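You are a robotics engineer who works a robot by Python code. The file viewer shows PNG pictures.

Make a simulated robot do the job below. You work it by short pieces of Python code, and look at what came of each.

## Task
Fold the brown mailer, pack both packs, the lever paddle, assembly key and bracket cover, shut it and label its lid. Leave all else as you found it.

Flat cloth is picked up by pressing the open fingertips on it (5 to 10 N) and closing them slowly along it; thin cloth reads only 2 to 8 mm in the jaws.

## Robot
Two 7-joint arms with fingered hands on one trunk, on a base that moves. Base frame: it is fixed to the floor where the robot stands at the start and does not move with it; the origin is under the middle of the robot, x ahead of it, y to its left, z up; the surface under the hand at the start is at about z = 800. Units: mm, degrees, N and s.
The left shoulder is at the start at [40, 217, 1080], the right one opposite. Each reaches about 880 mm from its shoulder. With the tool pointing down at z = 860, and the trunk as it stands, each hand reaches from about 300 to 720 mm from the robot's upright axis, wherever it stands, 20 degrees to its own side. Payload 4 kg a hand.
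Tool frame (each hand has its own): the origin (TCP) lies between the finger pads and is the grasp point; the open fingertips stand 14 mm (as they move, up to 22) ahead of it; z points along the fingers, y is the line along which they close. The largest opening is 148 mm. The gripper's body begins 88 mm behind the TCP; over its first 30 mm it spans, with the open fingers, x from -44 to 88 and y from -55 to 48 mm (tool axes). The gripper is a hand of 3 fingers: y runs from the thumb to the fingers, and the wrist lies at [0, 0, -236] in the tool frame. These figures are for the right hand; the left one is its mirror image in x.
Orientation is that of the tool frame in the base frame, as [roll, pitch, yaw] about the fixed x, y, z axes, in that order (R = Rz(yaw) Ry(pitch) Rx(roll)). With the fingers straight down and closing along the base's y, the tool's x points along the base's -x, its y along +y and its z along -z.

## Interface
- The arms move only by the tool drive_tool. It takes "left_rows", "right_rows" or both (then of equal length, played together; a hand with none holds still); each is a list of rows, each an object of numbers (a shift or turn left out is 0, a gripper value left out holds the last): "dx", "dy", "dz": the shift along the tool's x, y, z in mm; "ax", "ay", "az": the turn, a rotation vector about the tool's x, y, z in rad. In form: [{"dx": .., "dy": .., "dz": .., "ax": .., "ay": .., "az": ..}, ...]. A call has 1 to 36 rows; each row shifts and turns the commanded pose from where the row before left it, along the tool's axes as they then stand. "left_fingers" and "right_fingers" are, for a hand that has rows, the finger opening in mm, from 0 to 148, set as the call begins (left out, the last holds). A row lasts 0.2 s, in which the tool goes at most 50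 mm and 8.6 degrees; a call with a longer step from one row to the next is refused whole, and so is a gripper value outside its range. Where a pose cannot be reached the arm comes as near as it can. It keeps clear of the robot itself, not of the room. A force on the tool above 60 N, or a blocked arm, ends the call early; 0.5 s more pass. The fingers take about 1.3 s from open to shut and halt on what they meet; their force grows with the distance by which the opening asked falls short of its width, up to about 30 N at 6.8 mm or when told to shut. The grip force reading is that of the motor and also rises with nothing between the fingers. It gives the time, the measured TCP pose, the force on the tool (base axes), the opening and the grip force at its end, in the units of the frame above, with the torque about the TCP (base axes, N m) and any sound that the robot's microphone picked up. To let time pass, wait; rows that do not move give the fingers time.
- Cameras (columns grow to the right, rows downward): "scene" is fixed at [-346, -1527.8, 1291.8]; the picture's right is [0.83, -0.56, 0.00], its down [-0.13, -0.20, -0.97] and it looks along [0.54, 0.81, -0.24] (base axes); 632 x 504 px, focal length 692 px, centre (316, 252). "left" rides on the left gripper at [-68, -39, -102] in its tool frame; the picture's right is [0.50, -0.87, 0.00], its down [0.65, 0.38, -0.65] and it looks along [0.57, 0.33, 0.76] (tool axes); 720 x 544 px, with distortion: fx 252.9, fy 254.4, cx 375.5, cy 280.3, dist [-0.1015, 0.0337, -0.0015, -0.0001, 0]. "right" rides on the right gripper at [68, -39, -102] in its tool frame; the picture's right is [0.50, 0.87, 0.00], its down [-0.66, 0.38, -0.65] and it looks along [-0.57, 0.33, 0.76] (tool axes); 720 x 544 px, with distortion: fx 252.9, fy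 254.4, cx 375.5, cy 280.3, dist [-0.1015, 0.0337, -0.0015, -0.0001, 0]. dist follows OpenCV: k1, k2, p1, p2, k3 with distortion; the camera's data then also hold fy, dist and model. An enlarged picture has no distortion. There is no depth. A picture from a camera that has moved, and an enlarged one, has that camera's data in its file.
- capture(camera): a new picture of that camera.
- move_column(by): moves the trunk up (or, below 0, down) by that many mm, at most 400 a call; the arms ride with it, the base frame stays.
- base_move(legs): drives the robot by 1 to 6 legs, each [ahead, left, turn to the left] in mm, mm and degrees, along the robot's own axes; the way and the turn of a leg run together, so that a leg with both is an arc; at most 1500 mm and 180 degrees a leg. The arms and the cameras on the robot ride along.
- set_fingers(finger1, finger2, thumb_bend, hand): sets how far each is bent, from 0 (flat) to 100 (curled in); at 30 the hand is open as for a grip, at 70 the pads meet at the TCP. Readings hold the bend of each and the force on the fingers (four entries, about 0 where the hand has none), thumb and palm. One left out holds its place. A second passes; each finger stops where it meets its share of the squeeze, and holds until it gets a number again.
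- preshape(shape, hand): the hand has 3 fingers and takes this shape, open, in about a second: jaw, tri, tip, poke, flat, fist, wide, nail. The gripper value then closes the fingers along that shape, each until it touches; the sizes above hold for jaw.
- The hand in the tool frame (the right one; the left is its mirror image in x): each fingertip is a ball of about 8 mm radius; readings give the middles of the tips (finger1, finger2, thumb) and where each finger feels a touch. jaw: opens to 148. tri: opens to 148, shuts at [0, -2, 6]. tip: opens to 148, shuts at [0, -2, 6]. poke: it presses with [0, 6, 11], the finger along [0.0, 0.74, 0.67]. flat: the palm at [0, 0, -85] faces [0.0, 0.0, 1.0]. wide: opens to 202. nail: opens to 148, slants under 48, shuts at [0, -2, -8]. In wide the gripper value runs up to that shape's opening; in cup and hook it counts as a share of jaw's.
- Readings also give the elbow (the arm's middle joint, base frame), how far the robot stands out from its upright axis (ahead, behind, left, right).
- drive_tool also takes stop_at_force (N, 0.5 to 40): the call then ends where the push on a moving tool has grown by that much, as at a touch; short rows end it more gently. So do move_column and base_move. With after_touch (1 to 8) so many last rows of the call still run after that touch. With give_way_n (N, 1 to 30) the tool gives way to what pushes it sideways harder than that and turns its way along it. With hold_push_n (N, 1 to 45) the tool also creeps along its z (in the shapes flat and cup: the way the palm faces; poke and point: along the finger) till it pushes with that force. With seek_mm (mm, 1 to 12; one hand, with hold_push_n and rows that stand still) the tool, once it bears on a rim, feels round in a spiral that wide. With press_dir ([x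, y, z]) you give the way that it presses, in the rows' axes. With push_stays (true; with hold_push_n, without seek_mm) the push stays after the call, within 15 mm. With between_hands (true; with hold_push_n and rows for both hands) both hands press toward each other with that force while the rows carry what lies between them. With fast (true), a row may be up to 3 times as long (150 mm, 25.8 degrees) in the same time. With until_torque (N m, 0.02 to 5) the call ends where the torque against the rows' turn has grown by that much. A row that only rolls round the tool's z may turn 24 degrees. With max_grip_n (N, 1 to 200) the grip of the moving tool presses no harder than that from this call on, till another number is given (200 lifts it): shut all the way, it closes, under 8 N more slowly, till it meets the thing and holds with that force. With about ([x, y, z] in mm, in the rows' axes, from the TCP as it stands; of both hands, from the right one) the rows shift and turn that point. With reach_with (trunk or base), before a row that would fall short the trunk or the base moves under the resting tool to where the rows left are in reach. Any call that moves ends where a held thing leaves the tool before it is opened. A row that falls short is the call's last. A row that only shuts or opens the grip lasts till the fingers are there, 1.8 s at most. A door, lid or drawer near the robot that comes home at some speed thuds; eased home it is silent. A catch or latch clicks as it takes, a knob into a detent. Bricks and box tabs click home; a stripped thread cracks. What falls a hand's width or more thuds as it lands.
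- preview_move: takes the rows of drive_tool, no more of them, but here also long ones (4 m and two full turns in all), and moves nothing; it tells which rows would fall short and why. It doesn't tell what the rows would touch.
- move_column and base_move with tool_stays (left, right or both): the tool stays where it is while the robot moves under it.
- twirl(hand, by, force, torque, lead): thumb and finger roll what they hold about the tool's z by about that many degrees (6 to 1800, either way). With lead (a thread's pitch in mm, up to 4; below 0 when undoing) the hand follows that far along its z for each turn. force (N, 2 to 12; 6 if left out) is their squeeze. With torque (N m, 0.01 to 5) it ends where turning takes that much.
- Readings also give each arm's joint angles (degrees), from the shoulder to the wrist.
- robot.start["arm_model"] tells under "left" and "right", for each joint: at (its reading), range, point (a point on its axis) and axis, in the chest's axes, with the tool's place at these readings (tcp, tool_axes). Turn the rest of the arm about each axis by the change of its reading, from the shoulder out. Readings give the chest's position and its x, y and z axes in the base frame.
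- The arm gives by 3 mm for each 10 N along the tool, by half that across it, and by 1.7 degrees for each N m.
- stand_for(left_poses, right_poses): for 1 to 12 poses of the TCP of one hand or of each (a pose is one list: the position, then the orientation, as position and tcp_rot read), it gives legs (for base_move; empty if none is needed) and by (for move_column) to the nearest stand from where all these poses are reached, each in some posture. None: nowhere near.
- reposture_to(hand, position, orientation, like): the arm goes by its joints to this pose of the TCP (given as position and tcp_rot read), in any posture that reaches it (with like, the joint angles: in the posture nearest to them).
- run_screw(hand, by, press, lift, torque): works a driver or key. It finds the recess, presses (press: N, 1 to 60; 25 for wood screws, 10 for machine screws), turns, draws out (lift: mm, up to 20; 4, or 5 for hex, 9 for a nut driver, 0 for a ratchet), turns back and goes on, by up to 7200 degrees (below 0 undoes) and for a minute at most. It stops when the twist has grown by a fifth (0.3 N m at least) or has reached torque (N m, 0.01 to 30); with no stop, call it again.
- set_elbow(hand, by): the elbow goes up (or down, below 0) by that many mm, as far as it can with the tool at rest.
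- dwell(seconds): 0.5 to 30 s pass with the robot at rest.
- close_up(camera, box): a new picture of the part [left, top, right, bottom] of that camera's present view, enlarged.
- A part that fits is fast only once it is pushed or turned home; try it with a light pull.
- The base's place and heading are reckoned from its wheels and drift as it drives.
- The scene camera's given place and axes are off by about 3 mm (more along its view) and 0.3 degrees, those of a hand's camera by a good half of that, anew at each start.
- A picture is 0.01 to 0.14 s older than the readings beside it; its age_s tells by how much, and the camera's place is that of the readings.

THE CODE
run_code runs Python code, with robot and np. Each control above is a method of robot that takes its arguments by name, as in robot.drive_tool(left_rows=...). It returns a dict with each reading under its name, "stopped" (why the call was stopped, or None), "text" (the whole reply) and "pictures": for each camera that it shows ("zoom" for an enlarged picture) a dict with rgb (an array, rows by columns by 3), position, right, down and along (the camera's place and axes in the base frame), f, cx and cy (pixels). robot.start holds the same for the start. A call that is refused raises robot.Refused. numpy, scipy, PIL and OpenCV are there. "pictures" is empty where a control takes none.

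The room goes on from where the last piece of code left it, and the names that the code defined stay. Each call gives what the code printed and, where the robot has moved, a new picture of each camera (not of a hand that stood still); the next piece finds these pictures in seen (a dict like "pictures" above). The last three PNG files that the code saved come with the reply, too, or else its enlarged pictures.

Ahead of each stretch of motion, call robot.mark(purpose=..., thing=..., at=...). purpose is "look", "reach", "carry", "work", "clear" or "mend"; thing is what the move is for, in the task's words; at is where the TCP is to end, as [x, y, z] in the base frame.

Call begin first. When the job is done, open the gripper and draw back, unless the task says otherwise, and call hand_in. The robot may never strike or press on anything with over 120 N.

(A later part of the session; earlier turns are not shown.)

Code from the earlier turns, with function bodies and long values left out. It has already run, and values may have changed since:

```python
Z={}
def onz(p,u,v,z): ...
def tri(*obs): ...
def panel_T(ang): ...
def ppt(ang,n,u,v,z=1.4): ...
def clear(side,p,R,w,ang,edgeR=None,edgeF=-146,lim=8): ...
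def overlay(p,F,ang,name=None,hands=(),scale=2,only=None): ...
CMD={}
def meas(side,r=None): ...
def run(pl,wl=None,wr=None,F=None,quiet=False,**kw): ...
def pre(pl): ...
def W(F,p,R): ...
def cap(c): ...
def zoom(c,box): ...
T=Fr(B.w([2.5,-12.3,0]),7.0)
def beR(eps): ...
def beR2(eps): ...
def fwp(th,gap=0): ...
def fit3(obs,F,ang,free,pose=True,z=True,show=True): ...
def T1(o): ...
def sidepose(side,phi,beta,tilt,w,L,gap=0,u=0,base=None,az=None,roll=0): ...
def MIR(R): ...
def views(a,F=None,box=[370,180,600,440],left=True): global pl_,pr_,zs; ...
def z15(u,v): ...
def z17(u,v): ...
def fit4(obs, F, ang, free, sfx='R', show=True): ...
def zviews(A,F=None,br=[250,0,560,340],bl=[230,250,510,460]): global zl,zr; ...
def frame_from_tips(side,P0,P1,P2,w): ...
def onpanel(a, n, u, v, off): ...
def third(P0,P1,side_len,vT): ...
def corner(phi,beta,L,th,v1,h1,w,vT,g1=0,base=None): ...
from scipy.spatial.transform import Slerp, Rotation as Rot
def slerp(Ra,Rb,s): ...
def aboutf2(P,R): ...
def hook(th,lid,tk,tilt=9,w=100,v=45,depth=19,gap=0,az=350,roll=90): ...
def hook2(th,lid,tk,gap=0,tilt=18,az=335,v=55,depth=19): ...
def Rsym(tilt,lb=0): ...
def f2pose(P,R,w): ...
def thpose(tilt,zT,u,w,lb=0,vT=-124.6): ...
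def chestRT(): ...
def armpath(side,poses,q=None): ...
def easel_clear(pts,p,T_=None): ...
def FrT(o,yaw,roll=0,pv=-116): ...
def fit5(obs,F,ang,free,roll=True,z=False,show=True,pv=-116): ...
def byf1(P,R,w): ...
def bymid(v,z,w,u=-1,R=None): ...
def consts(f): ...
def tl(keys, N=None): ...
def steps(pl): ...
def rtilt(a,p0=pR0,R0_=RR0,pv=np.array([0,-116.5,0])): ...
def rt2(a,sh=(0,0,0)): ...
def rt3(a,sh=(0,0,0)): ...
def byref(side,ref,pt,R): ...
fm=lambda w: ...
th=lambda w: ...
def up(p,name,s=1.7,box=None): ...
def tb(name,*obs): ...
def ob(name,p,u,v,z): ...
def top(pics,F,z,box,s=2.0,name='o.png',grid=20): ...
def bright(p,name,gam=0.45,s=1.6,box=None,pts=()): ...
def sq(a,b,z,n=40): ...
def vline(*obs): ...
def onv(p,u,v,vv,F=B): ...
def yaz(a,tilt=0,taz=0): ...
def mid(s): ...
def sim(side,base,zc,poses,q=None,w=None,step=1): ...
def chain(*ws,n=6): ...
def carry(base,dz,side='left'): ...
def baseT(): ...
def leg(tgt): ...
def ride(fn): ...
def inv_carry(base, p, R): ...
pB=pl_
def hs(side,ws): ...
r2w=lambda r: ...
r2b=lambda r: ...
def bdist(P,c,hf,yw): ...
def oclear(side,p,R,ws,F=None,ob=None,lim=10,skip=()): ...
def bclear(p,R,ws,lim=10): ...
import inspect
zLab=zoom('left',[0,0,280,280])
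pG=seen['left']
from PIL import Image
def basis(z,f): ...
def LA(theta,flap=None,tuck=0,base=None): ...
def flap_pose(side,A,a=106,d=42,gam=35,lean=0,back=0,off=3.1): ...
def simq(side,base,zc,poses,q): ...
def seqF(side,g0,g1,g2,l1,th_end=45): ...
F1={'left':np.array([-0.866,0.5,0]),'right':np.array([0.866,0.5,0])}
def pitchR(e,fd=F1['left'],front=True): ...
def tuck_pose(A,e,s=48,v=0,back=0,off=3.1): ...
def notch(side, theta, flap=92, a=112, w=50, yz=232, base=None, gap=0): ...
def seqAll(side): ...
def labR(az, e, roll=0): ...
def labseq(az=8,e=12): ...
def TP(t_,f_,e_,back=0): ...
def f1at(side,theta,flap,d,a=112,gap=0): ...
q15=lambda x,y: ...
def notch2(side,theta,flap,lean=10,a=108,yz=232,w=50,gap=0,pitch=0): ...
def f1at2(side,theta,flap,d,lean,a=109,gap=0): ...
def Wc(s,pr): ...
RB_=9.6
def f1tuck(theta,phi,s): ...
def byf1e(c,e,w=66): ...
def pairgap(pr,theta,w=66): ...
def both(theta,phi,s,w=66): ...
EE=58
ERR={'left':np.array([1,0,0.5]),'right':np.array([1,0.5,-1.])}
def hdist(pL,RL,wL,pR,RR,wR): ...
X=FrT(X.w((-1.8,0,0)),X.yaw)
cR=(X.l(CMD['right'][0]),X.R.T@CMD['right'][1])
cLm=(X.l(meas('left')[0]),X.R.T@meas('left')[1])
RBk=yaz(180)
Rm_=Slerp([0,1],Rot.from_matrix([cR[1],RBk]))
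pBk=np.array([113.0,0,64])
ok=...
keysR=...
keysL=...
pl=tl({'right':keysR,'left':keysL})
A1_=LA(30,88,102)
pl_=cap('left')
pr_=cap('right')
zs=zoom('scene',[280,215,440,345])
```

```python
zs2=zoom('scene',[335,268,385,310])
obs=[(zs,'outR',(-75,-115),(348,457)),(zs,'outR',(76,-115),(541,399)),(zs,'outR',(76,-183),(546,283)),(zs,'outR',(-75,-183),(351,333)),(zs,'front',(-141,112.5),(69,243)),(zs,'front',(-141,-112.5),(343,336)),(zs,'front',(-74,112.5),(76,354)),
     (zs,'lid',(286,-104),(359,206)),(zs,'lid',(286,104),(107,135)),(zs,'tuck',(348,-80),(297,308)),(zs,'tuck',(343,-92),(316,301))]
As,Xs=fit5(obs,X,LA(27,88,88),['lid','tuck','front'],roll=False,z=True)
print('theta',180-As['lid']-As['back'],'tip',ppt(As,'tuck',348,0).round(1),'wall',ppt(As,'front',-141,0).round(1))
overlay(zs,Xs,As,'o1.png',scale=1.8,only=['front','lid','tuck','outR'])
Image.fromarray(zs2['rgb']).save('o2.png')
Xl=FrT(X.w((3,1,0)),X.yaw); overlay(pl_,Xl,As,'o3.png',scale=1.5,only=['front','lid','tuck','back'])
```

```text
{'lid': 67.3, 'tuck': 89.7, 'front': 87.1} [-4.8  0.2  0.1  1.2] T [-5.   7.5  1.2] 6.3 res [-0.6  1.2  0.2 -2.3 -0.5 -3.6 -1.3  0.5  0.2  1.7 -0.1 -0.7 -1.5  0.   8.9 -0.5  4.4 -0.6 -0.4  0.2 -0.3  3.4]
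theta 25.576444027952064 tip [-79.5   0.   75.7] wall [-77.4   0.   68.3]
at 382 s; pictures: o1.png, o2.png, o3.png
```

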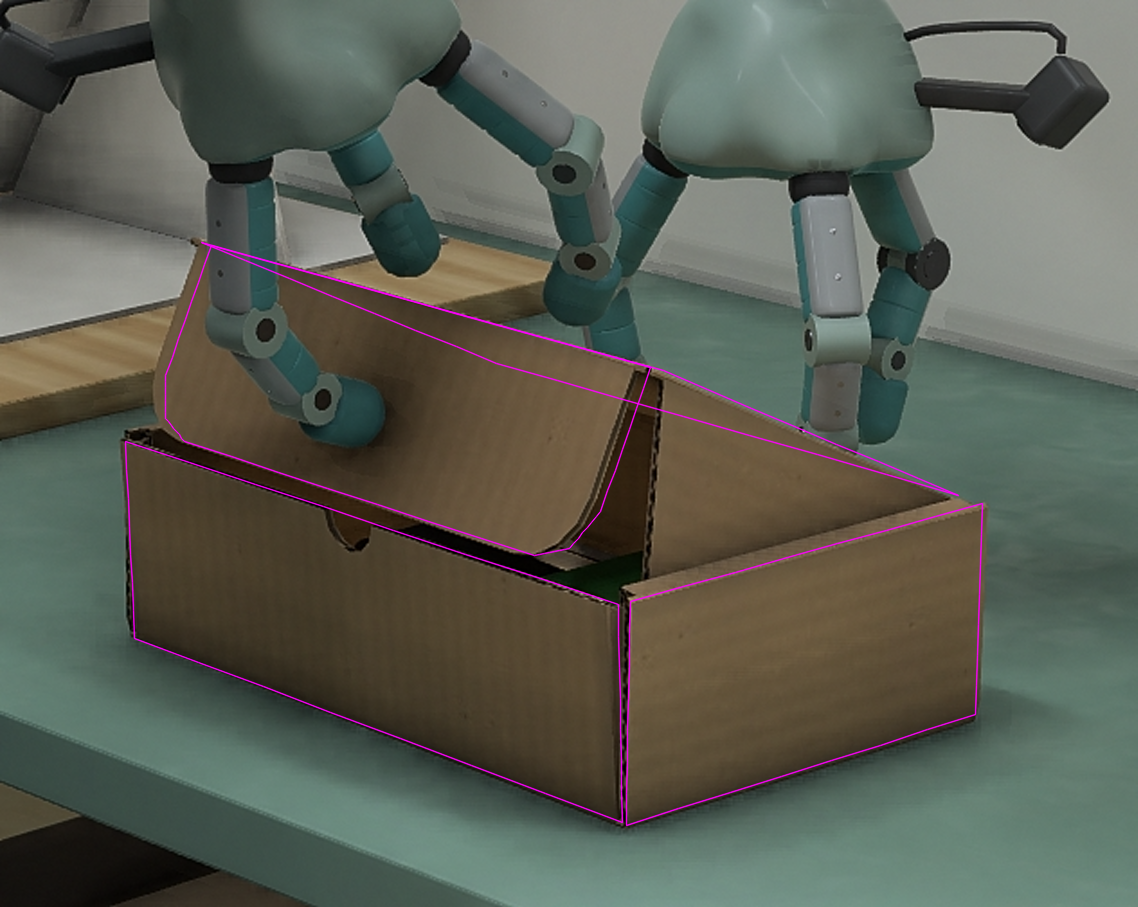

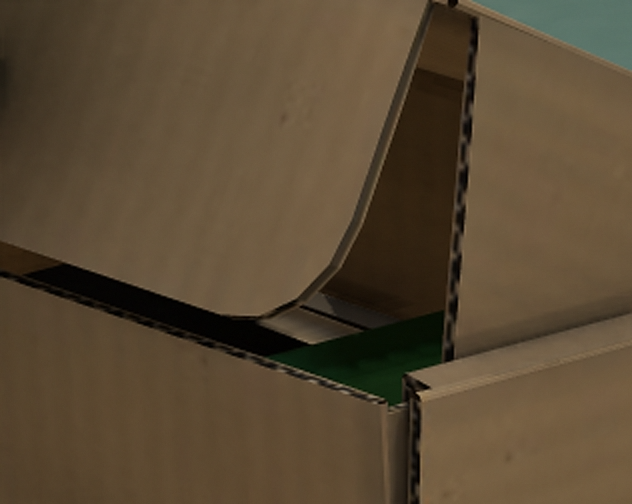

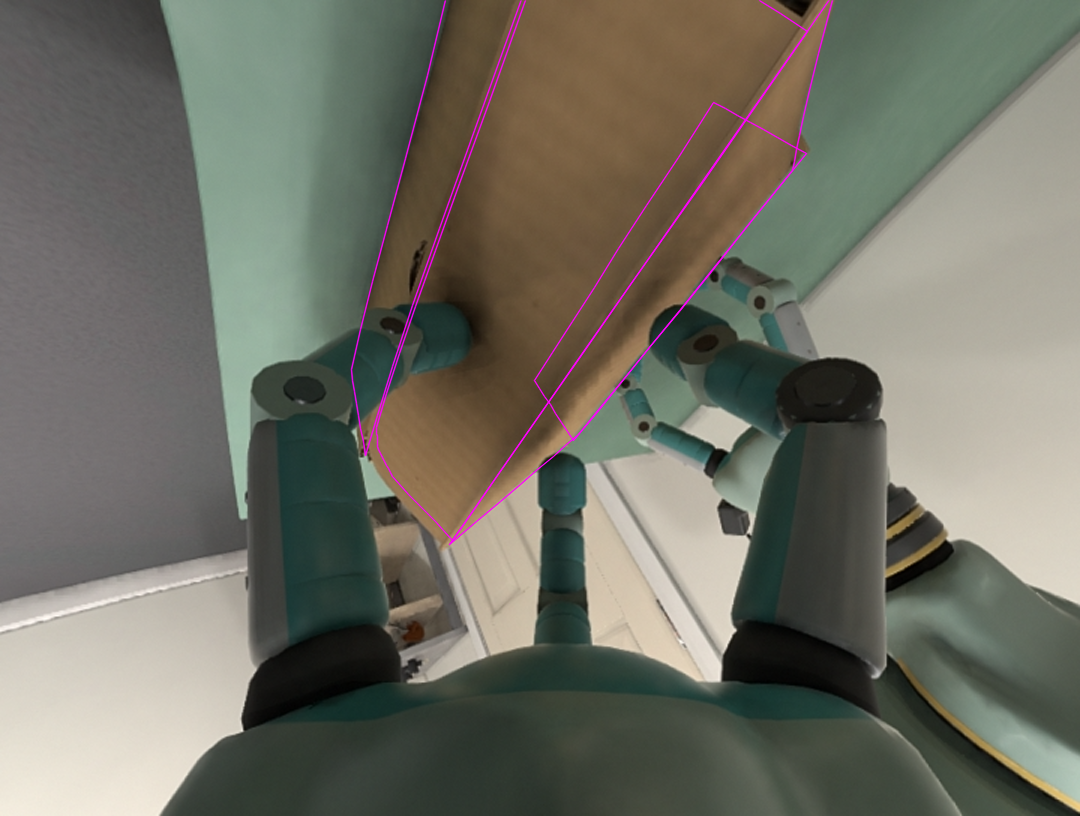

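```python
X=Xl
c0=X.l(CMD['left'][0]); Rn=CMD['left'][1]
pl=tl({'left':[(3,X.w(c0+[9.5,0,-0.5]),Rn)]})
r=run(pl,F=X)
pl_=cap('left'); pr_=cap('right')
zs=zoom('scene',[280,215,440,345]); Image.fromarray(zs['rgb']).save('o3.png')
A1_=LA(27,88,102); overlay(pl_,X,A1_,'o1.png',scale=1.5,only=['front','lid','tuck']); overlay(zs,Xs,A1_,'o2.png',scale=1.8,only=['front','lid','tuck','outR'])
```

```text
t 383.3 stopped: None
  left pos [ 513.6 -374.   931.2] box [-36.71  -1.55 131.2 ] err [-2.22 -1.8   0.58] 0.6 F [-5.8, -0.6, 1.4] T [-0.04, 0.19, -0.02] w 66.7 g 0.0 ff [5.3, 0.0, 0.0, 0.0, 0.1, 0.0]
  right pos [ 658.1 -354.9  865.4] box [109.01   1.76  65.4 ] err [0.65 3.35 0.4 ] 0.3 F [3.0, 1.2, 0.8] T [0.0, 0.07, -0.15] w 65.3 g 0.0 ff [0.7, 3.1, 0.0, 0.0, 0.0, 0.1]
  | left_touch: [[-33.3, 21.3, 13.4], -, -]
  | right_touch: [[43.9, 33.1, -4.1], [-43.5, 32.4, -4.2], -]
  | left joints allow a turn about the tool's z of: [210.0, -30.0]
at 384 s; pictures: scene, left, o3.png, o1.png, o2.png
```

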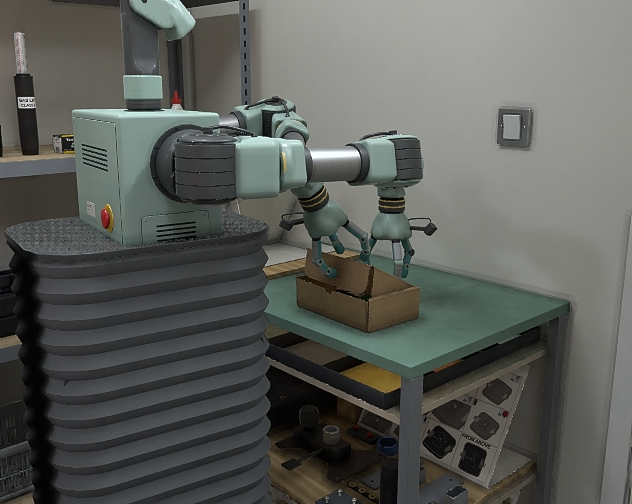

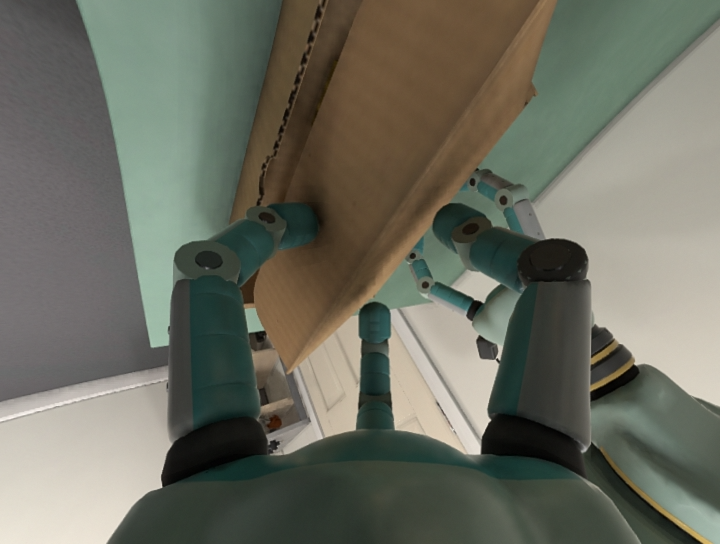

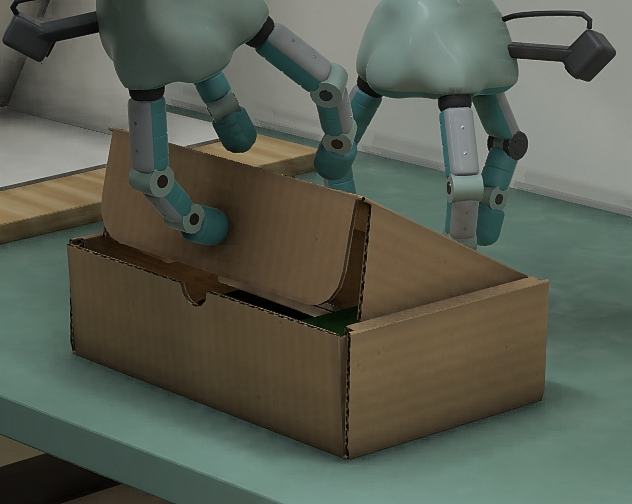

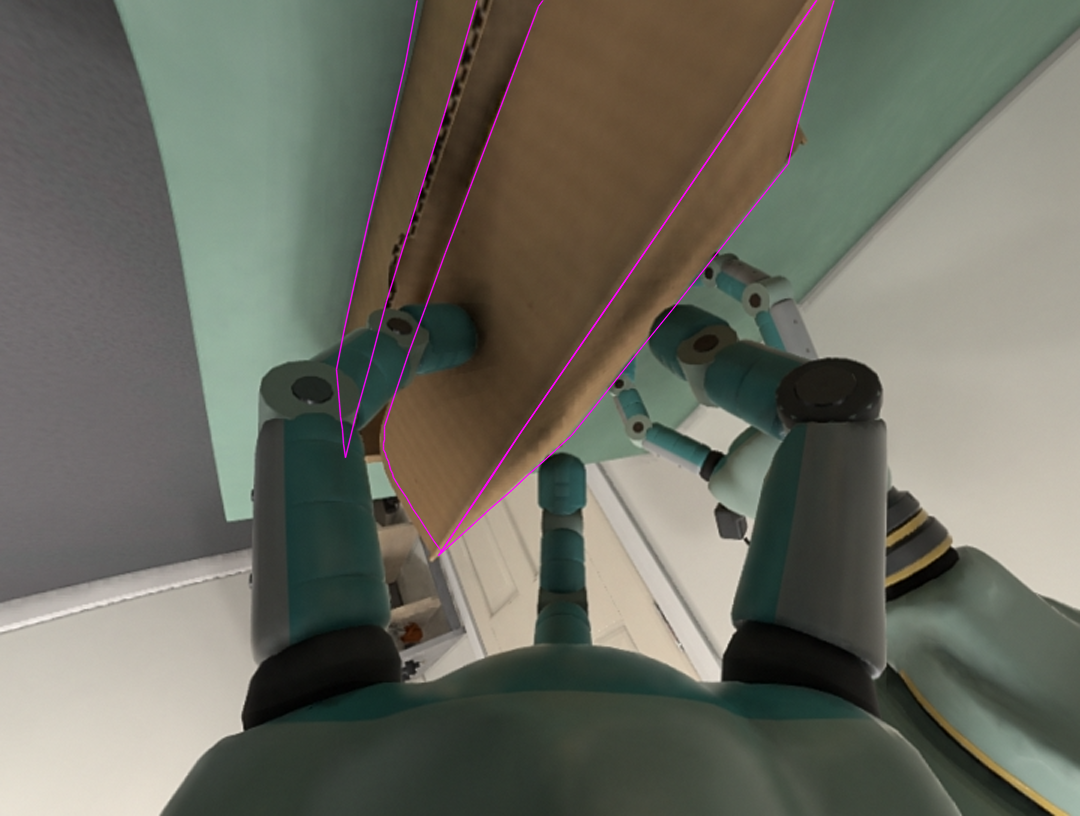

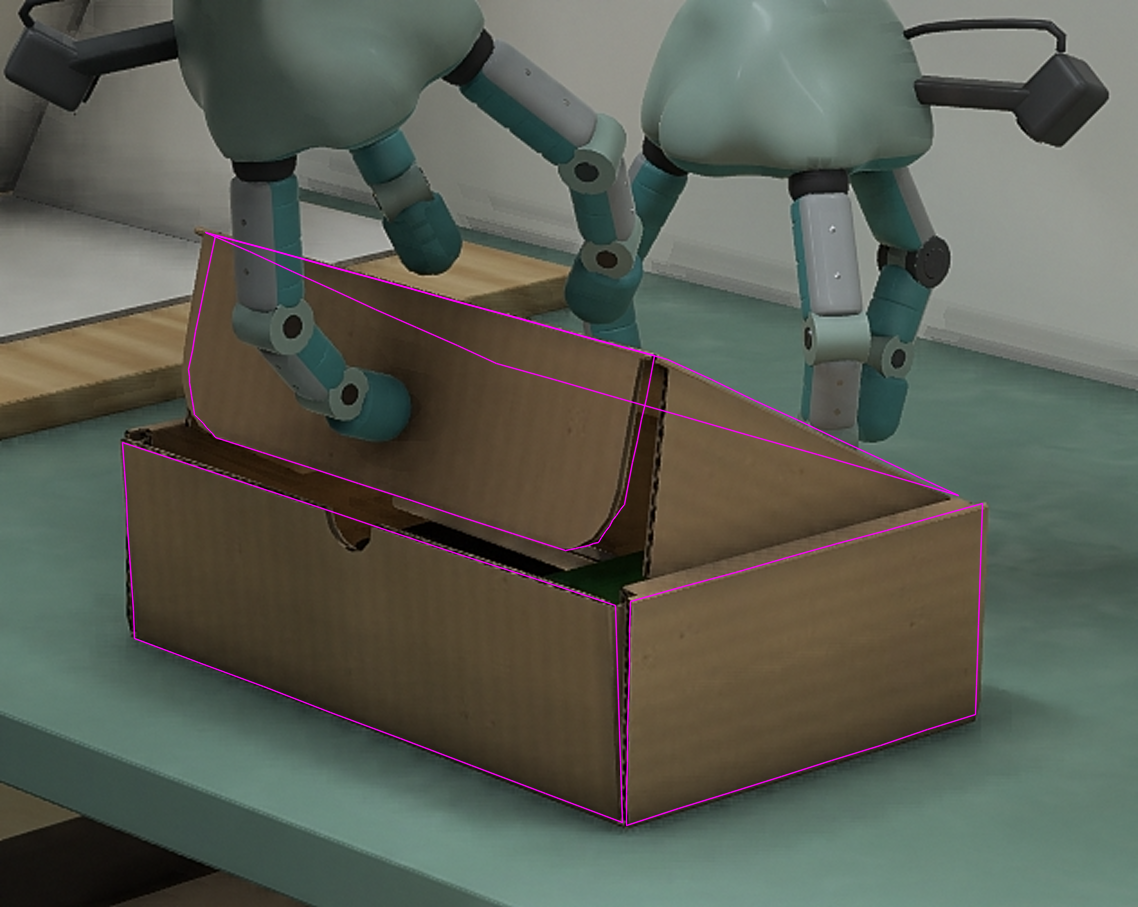

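```python
ERR['left']=np.array([-2.0,-1.5,0.6])
ks=[byf1e(f1tuck(24,102,33),59),byf1e(f1tuck(20.5,101,31),62),both(17,99,27)[0]]
print([k[0].round(0) for k in ks],both(17,99,27)[1],pairgap(ks[0],24),pairgap(ks[1],20.5))
pl=tl({'left':[(2,*Wc('left',ks[0])),(4,*Wc('left',ks[1])),(6,*Wc('left',ks[2]))]}); steps(pl)
r=run(pl,F=X,stop_at_force=8)
pl_=cap('left'); pr_=cap('right')
zs=zoom('scene',[280,215,440,345]); Image.fromarray(zs['rgb']).save('o3.png')
A1_=LA(17,88,99); overlay(pl_,X,A1_,'o1.png',scale=1.5,only=['front','lid','tuck']); overlay(zs,Xs,A1_,'o2.png',scale=1.8,only=['front','lid','tuck','outR'])
```

```text
[array([-40.,  -0., 124.]), array([-40.,  -0., 116.]), array([-40.,  -0., 108.])] 67.0 (np.float64(4.8), 113) (np.float64(2.5), 108)
left 6 max mm 4.9 max deg 3.0
t 385.3 stopped: None
  left pos [ 513.8 -372.2  909.6] box [-36.31   0.22 109.6 ] err [ 1.41 -1.13  2.45] 0.4 F [-2.5, -0.7, 3.1] T [0.02, -0.01, 0.0] w 67.9 g 5.6 ff [4.4, 2.6, 0.1, 0.0, 2.7, 0.0]
  right pos [ 658.6 -354.6  865.3] box [109.54   2.    65.3 ] err [1.15 3.65 0.3 ] 0.3 F [3.0, 0.1, 1.1] T [0.03, 0.07, -0.12] w 65.9 g 0.0 ff [0.2, 3.8, 0.0, 0.0, 0.0, 0.0]
  | left_touch: [[-35.3, 20.0, 9.8], [33.3, 24.0, 14.3], [-5.4, -44.1, 14.0]]
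  | right_touch: [-, [-43.6, 33.4, -5.0], -]
  | left joints allow a turn about the tool's z of: [290.0, -40.0]
at 385 s; pictures: scene, left, o3.png, o1.png, o2.png
```

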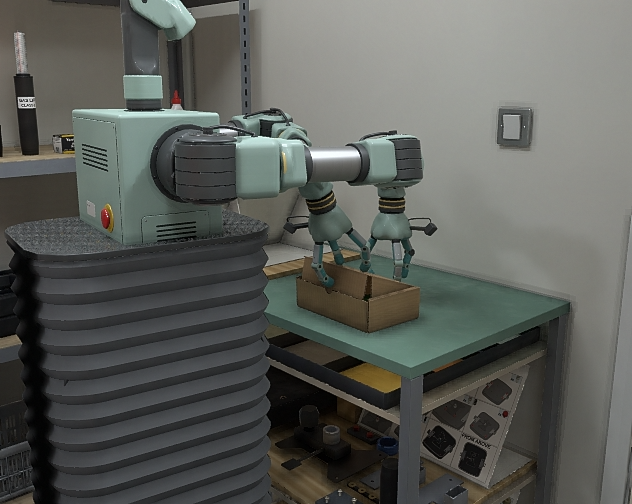

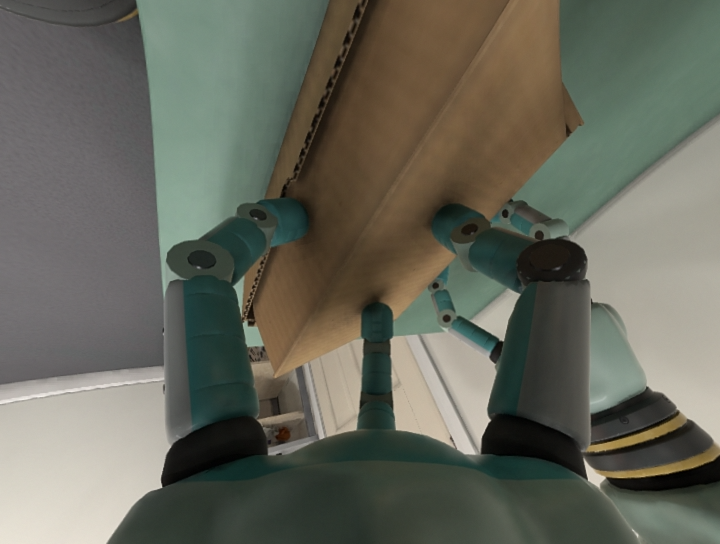

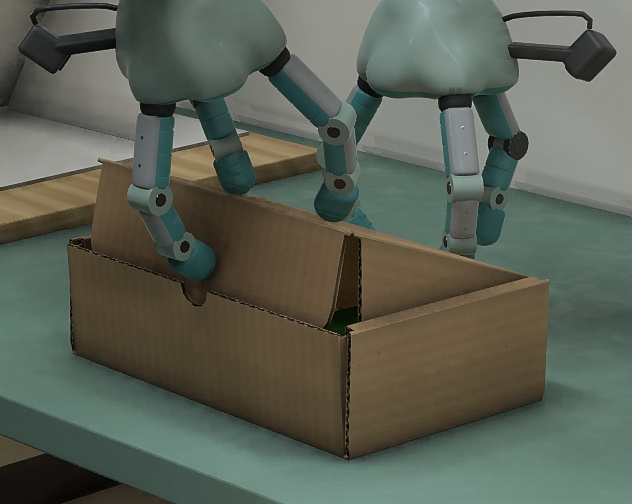

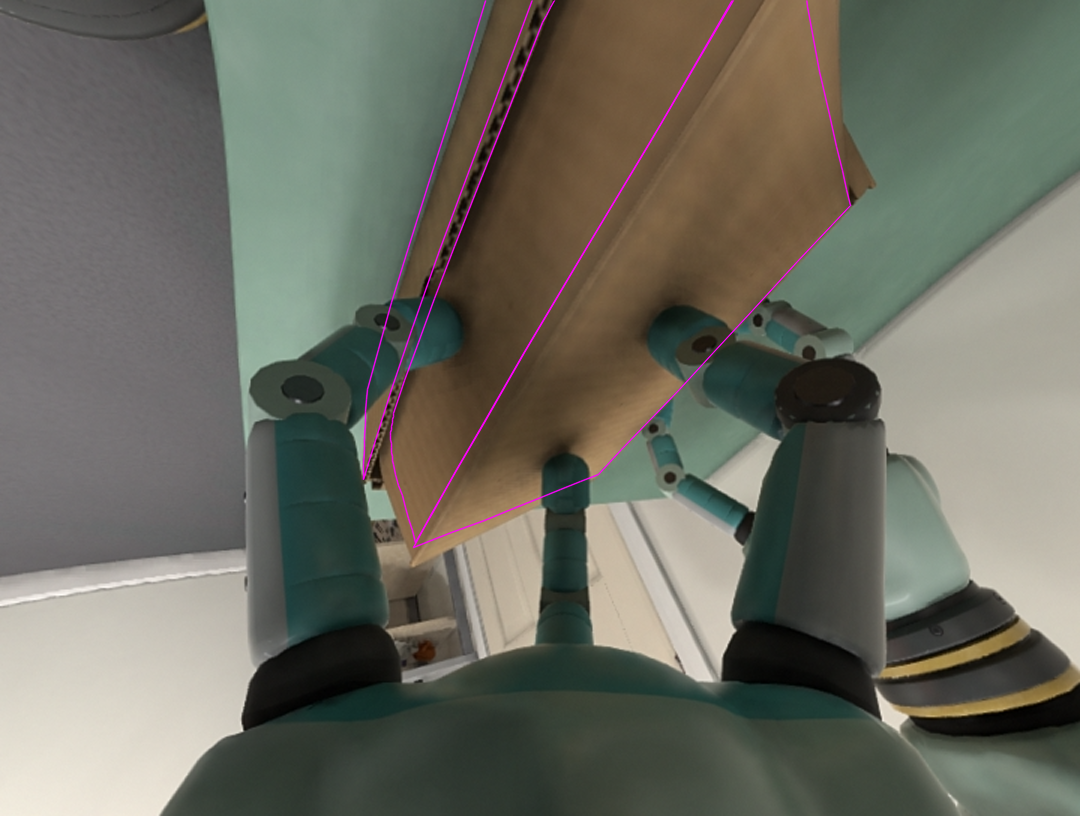

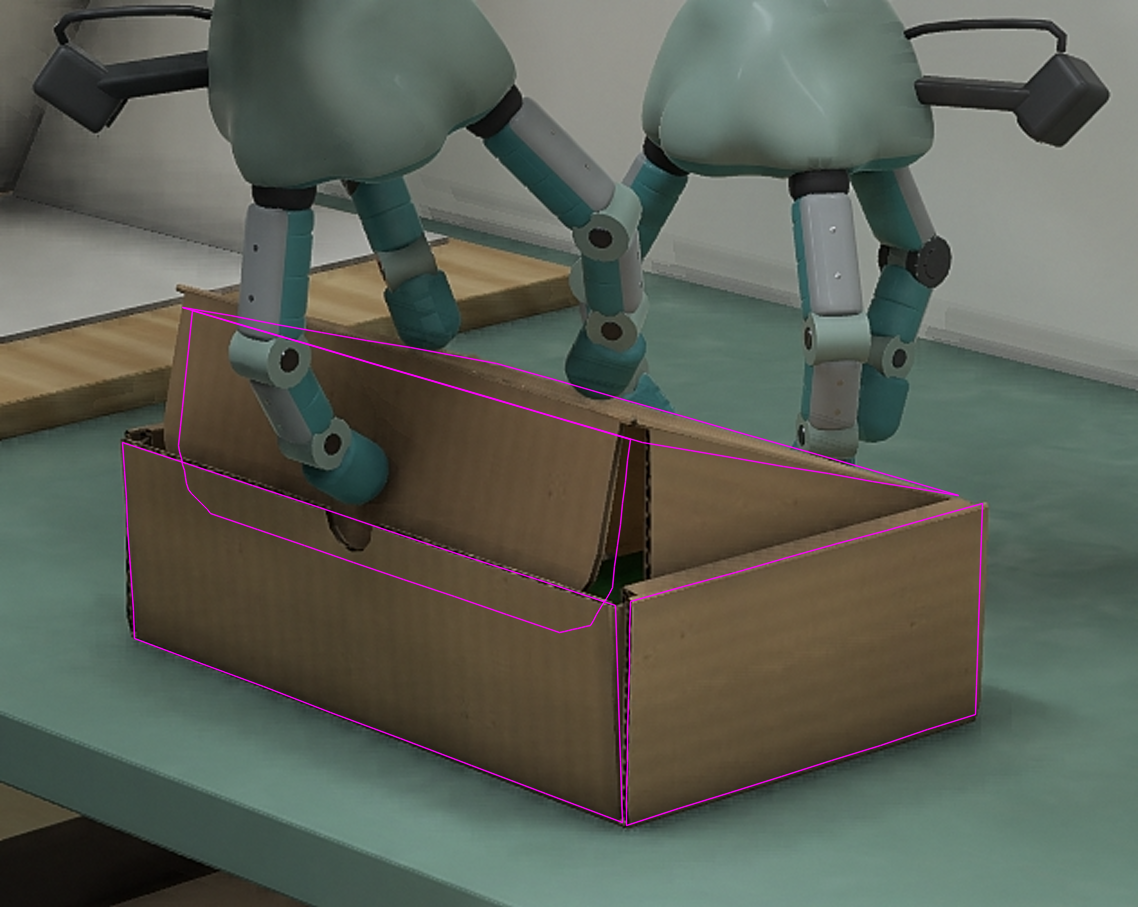

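```python
def bypair(theta,a,e,w=84,v=0):
    rr=(w+16)/2; Rl,t2_=panel_T(LA(theta,88))['lid']; c=Rl@np.array([142+a,v,-RB_])+t2_; R=pitchR(e)
    return c-R@(-rr/2*F1['left']+[0,0,6]),R
ERR['left']=np.array([1.2,-1.1,2.0])
ks=[(2,bypair(17.5,106,71)),(4,bypair(12,108,79)),(6,bypair(5,108,85)),(9,bypair(-1.6,108,87))]
for t_,(p,R) in ks: print(p.round(0),(p+R@(50*F1['left']+[0,0,6])).round(0))
pl=tl({'left':[(t_,*Wc('left',k)) for t_,k in ks]}); steps(pl)
robot.mark(purpose='work',thing='brown mailer lid',at=[float(x) for x in pl['left'][-1][0]])
r=run(pl,wl=84,F=X,stop_at_force=9)
pl_=cap('left'); pr_=cap('right')
zs=zoom('scene',[280,215,440,345]); Image.fromarray(zs['rgb']).save('o3.png')
```

```text
[-46.  -0. 109.] [-91.  -0.  87.]
[-52.  -0. 104.] [-100.   -0.   88.]
[-55.  -0.  93.] [-104.   -0.   83.]
[-56.  -0.  82.] [-106.   -0.   73.]
left 9 max mm 5.7 max deg 4.2
t 387.8 stopped: None
  left pos [ 494.9 -373.4  881.6] box [-55.23   1.08  81.6 ] err [2.13 0.21 1.62] 0.5 F [-1.2, 0.9, 3.0] T [-0.12, -0.06, -0.03] w 85.9 g 0.0 ff [0.0, 2.8, 0.0, 0.1, 0.1, 0.0]
  right pos [ 657.8 -352.2  864.8] box [109.01   4.47  64.8 ] err [ 0.35  6.05 -0.2 ] 0.0 F [0.0, -0.2, -0.5] T [0.0, -0.01, -0.01] w 66.0 g 0.1 ff [0.0, 0.0, 0.0, 0.0, 0.1, 0.0]
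  | left_touch: [-, [44.5, 32.0, 15.6], -]
  | left joints allow a turn about the tool's z of: [310.0, -60.0]
at 388 s; pictures: scene, left, o3.png
```

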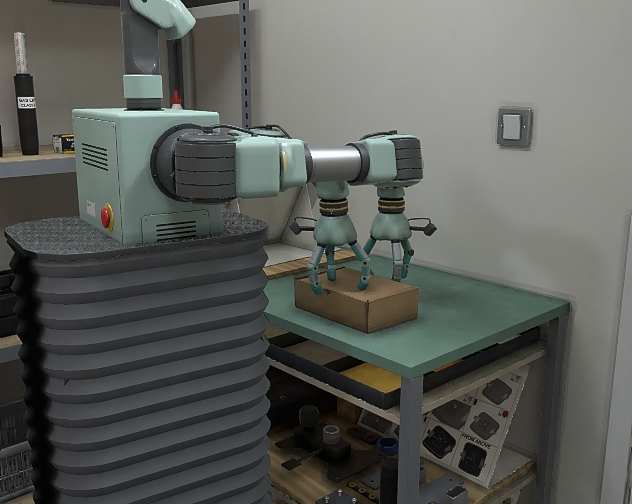

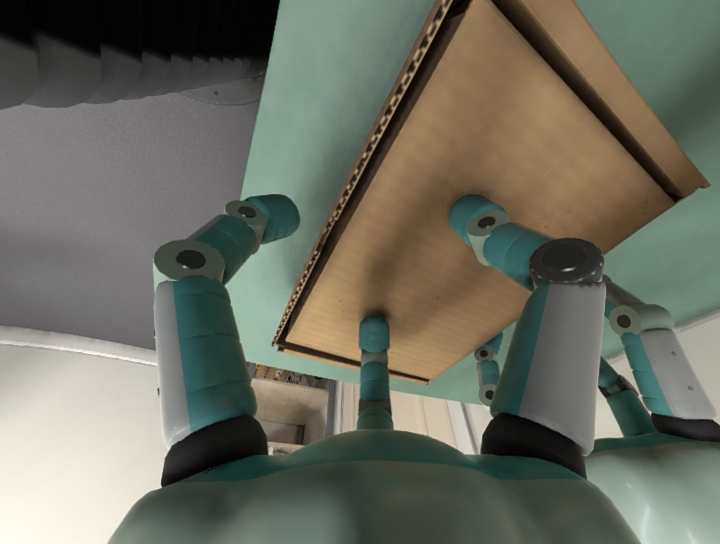

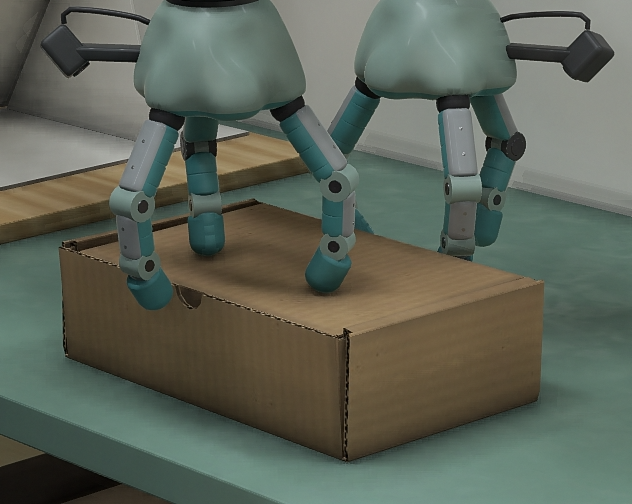

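```python
print(type(pB), [k for k in Z] if isinstance(Z,dict) else len(Z))
Image.fromarray(pB['rgb']).resize((1080,816)).save('o1.png')
top([pB],T,20,(-160,320,560,860),s=2.5,name='o2.png',grid=20)
Image.fromarray(pG['rgb'][150:420,0:300]).resize((1050,945),Image.LANCZOS).save('o3.png')
```

```text
<class 'dict'> ['l1', 'l2', 'l3', 's1', 's2', 'r1', 's3', 's4', 's5', 'r2', 'l4', 's6', 's7', 'm1', 'm2', 'm3', 'm4', 'm5', 's8', 'a1', 'a2', 'b1', 'b2', 'c1', 'c2', 'd1', 'e1', 'f1', 'f2', 'f3', 'g1']
at 388 s; pictures: o1.png, o2.png, o3.png
```

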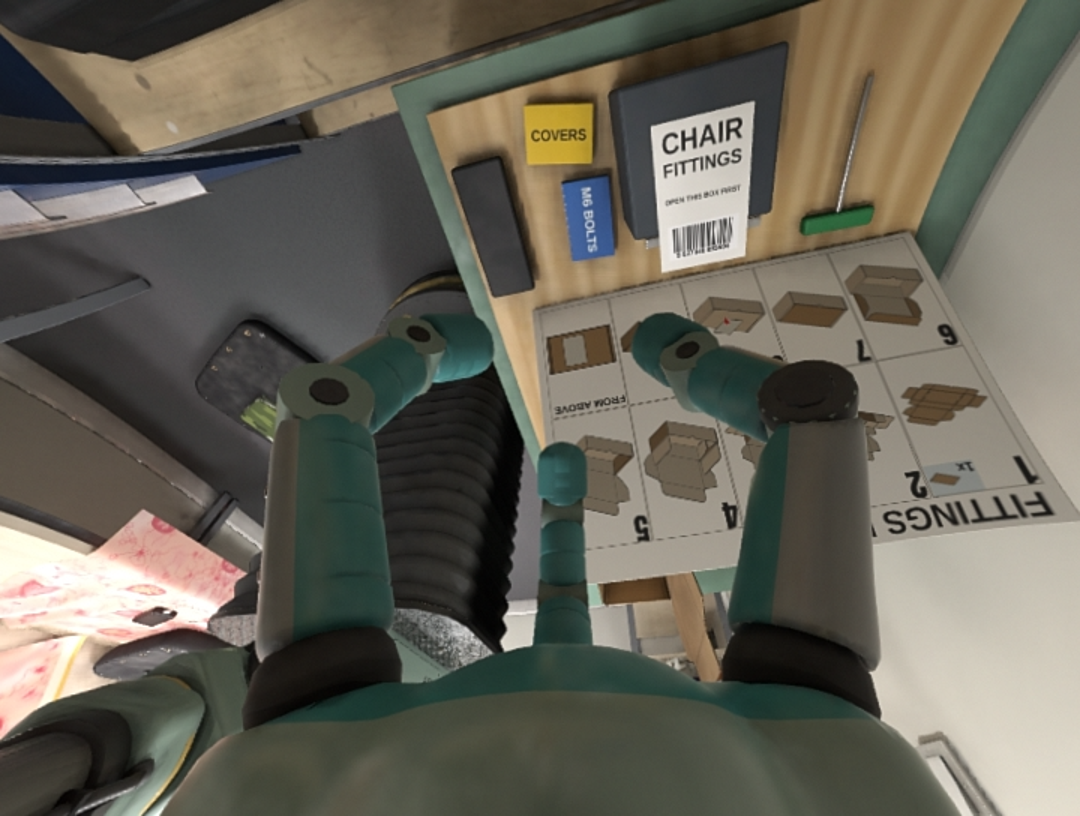

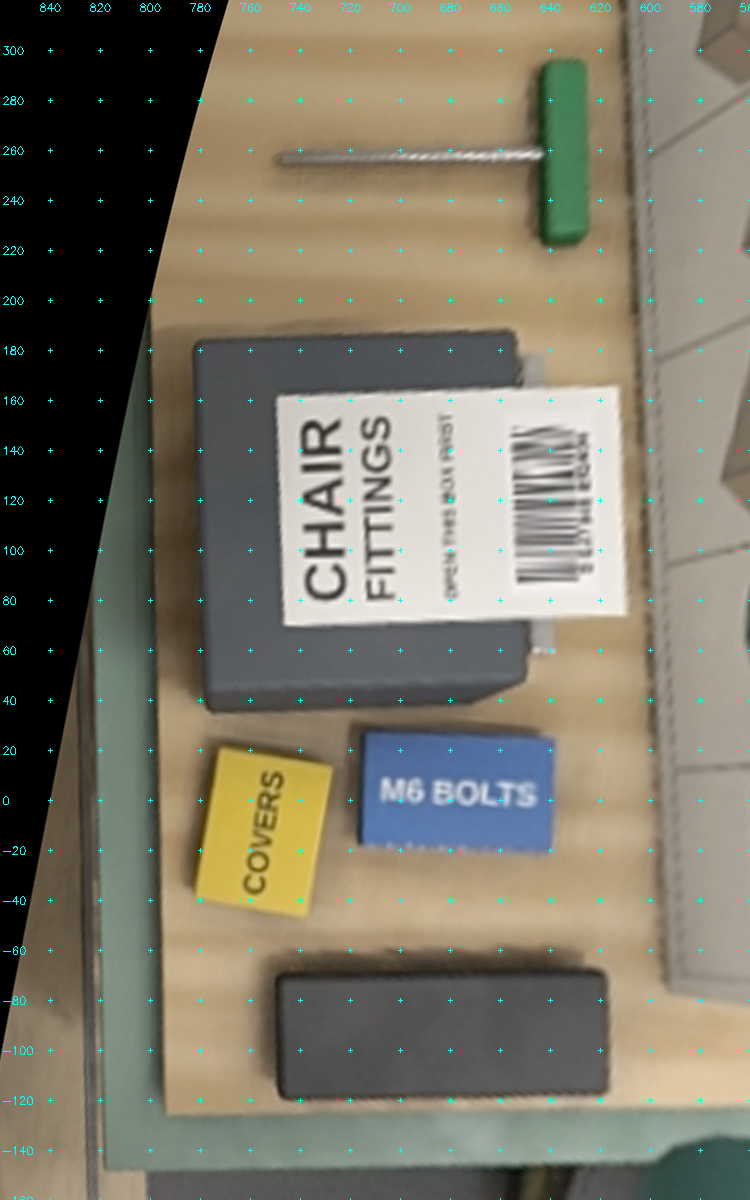

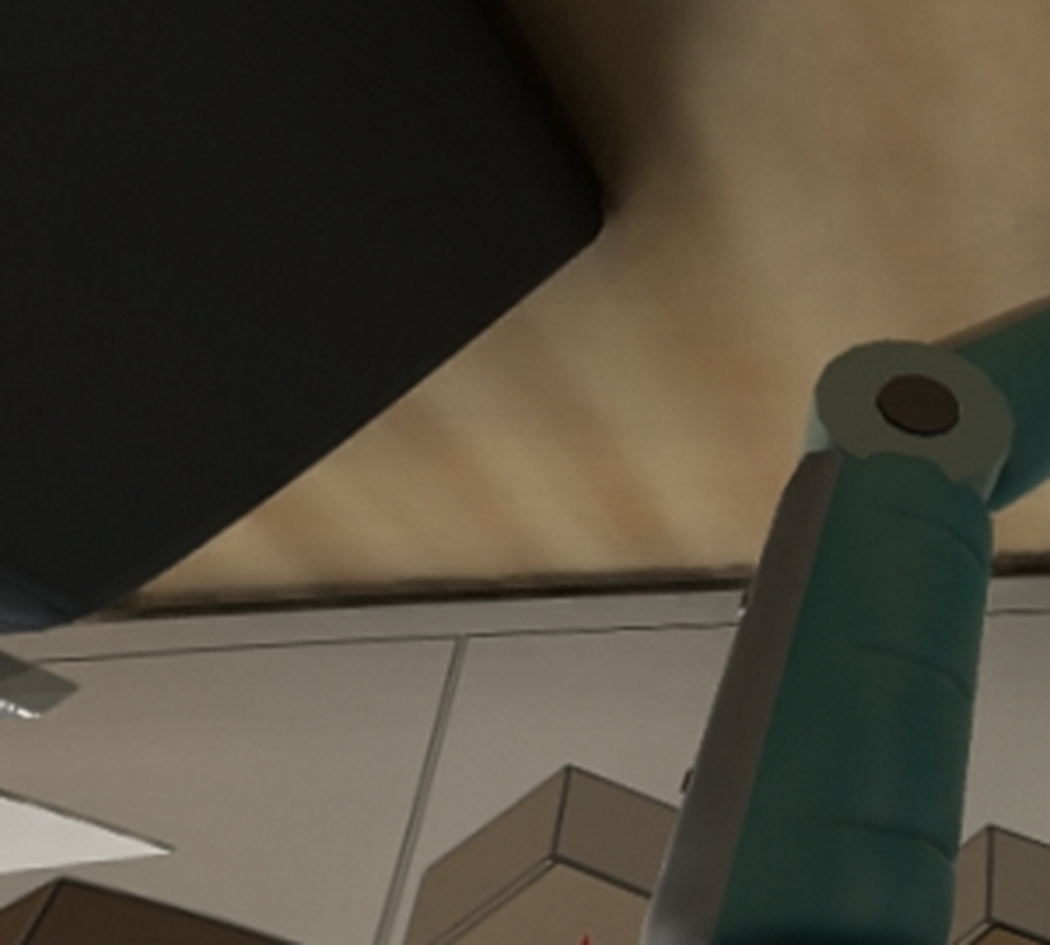

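```python
top([zLab],T,25,(-200,200,540,800),s=2.5,name='o1.png',grid=20)
print('camera',T.l(zLab['position']).round(0))
for px in ((100,427),(0,432),(3,330)):
    print(px,[T.l(onz(zLab,*px,800+z_)).round(0) for z_ in (94,35,15)])
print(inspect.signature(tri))
# far front corner of the label in three views
c1=(pG,(172/3.5,150+851/3.5)); c2=(zLab,(483,461)); c3=(pB,(746/1.5,259/1.5))
def tri2(obs):
    A=np.zeros((3,3)); b=np.zeros(3); rs=[]
    for P_,px in obs:
        o=np.array(P_['position'],float); d=onz(P_,*px,800.)-o; d/=np.linalg.norm(d); M=np.eye(3)-np.outer(d,d); A+=M; b+=M@o; rs.append((o,M))
    x=np.linalg.solve(A,b); return T.l(x).round(1),[round(float(np.linalg.norm(M@(x-o))),1) for o,M in rs]
print(tri2([c1,c2]),tri2([c1,c2,c3]))
print(tri2([(zLab,(245,476)),(pB,(663/1.5,272/1.5))]))
print('bar corner',tri2([(pG,(78/3.5,150+686/3.5)),(zLab,(483,385))]))
Image.fromarray(zLab['rgb'][280:546,0:330]).resize((990,798),Image.LANCZOS).save('o2.png')
```

```text
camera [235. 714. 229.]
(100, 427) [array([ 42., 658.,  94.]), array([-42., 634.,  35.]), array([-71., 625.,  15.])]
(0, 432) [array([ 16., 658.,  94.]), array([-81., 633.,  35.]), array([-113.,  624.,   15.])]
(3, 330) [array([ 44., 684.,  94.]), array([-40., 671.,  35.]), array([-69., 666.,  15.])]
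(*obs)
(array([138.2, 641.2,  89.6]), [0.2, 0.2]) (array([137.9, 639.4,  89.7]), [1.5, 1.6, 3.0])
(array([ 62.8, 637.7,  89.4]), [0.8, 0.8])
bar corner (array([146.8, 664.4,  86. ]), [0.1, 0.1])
at 388 s; pictures: o1.png, o2.png
```

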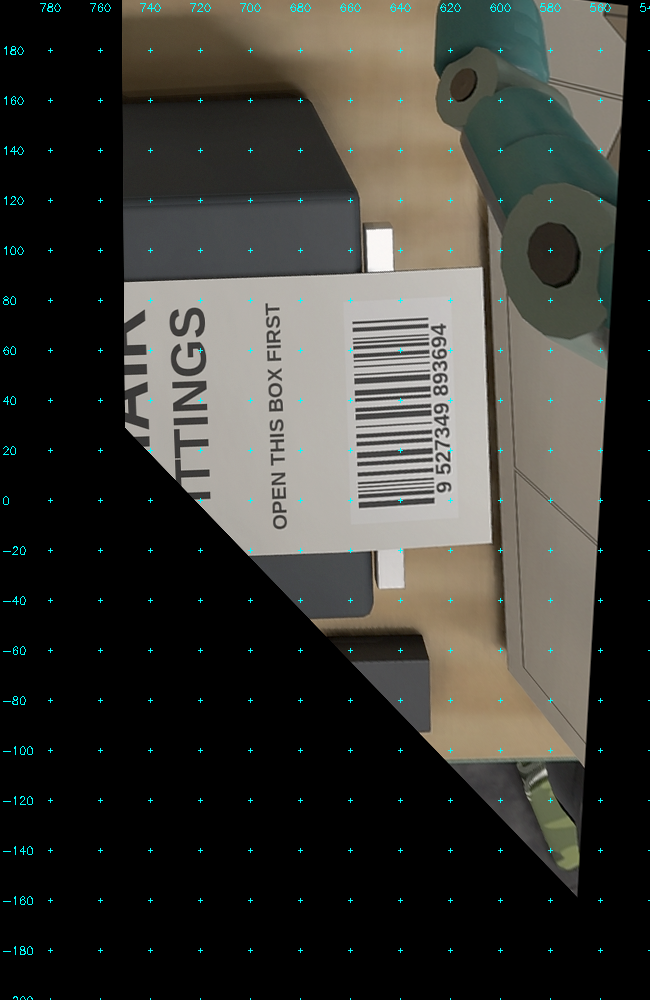

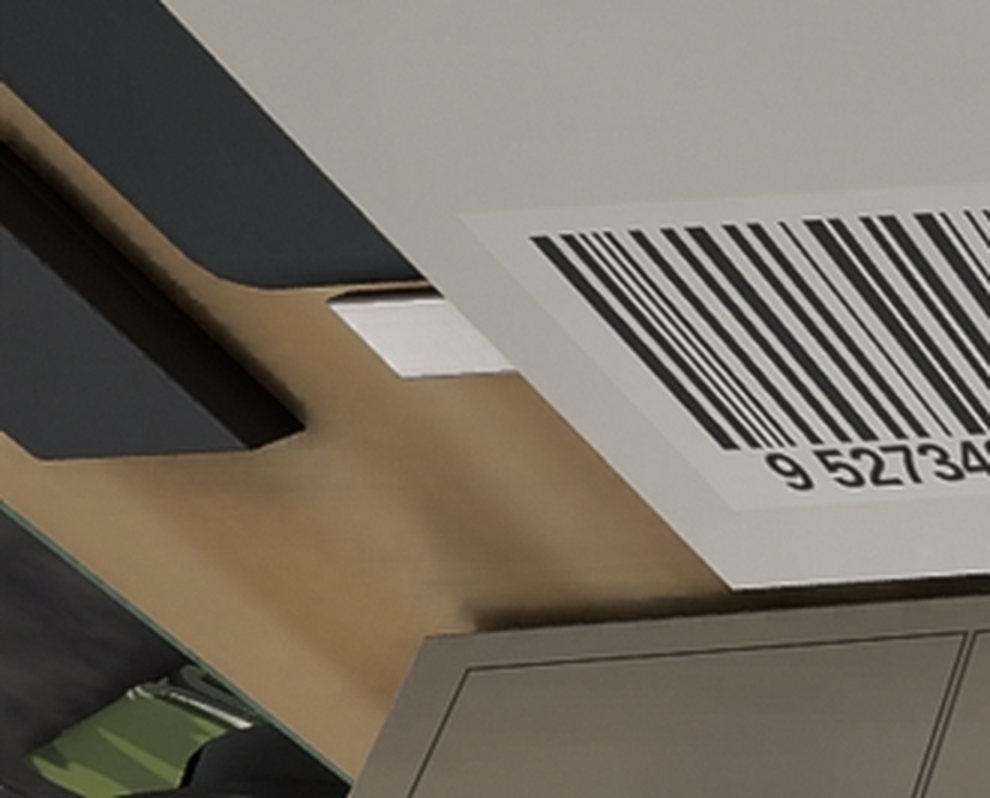

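```python
for k,v in Z.items():
    try:
        o=T.l(v['position']); c=T.l(onz(v,v['rgb'].shape[1]/2,v['rgb'].shape[0]/2,825.)); print(k,o.round(0),c.round(0),round(v['f']))
    except Exception as e: print(k,e)
import glob,os
fs_=sorted(glob.glob('*.png'),key=os.path.getmtime); print(len(fs_),fs_[-30:])
```

```text
l1 [131. 569. 297.] [ -8. 497.  25.] 403
l2 [131. 569. 297.] [152. 673.  25.] 468
l3 [131. 569. 297.] [ 17. 718.  25.] 595
s1 [-1028. -1033.   492.] [-110.   24.   25.] 3366
s2 [-1028. -1033.   492.] [  58. -143.   25.] 3241
r1 [-149.  244.  353.] [10. 75. 25.] 404
s3 [-1028. -1033.   492.] [2327. 3643.   25.] 2407
s4 [-1028. -1033.   492.] [347. 836.  25.] 1823
s5 [-1028. -1033.   492.] [66. 47. 25.] 822
r2 [-149.  244.  353.] [ 16. 583.  25.] 407
l4 [131. 569. 297.] [-23. 540.  25.] 762
s6 [-1028. -1033.   492.] [-13. 625.  25.] 4167
s7 [-1028. -1033.   492.] [225. 378.  25.] 4167
m1 [-43. 652. 427.] [ -5. 675.  25.] 750
m2 [-43. 652. 427.] [182. 719.  25.] 760
m3 [-43. 652. 427.] [ 99. 419.  25.] 379
m4 [-43. 652. 427.] [108. 756.  25.] 630
m5 [-43. 652. 427.] [ -52. -764.   25.] 451
s8 [-1028. -1033.   492.] [ 7827. 12642.    25.] 2326
a1 [-55.  49. 428.] [20.  4. 25.] 431
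a2 [-110. -367.  351.] [ -15. -134.   25.] 404
b1 [ -60. -130.  120.] [ -21. -167.   25.] 274
b2 [-1027. -1044.   492.] [  96. -250.   25.] 2084
c1 [ 13. 126. 117.] [14. 15. 25.] 306
c2 [-1027. -1044.   492.] [  53. -328.   25.] 1750
d1 [ -51. -126.  117.] [ -30. -171.   25.] 240
e1 [  18. -122.  125.] [   2. -172.   25.] 240
f1 [  17. -122.  125.] [  19. -160.   25.] 274
f2 [ -95. -378.  131.] [ -22. -338.   25.] 309
f3 [-1027. -1044.   492.] [ -19. -367.   25.] 2431
g1 [ -96. -150.  110.] [  -4. -208.   25.] 293
15 ['b.png', 'a.png', 'c.png', 'z2.png', 'z3.png', 'z1.png', 'a_scene.png', 'a_right.png', 's3.png', 'a_left.png', 's1.png', 's2.png', 'o3.png', 'o1.png', 'o2.png']
at 388 s; pictures: none, as the robot has not moved
```

```python
Image.fromarray(Z['l3']['rgb']).resize((1080,816),Image.LANCZOS).save('o1.png')
Image.fromarray(Z['l1']['rgb']).resize((1080,816),Image.LANCZOS).save('o2.png')
Image.fromarray(Z['s6']['rgb']).resize((948,756),Image.LANCZOS).save('o3.png')
```

```text
at 388 s; pictures: o1.png, o2.png, o3.png
```

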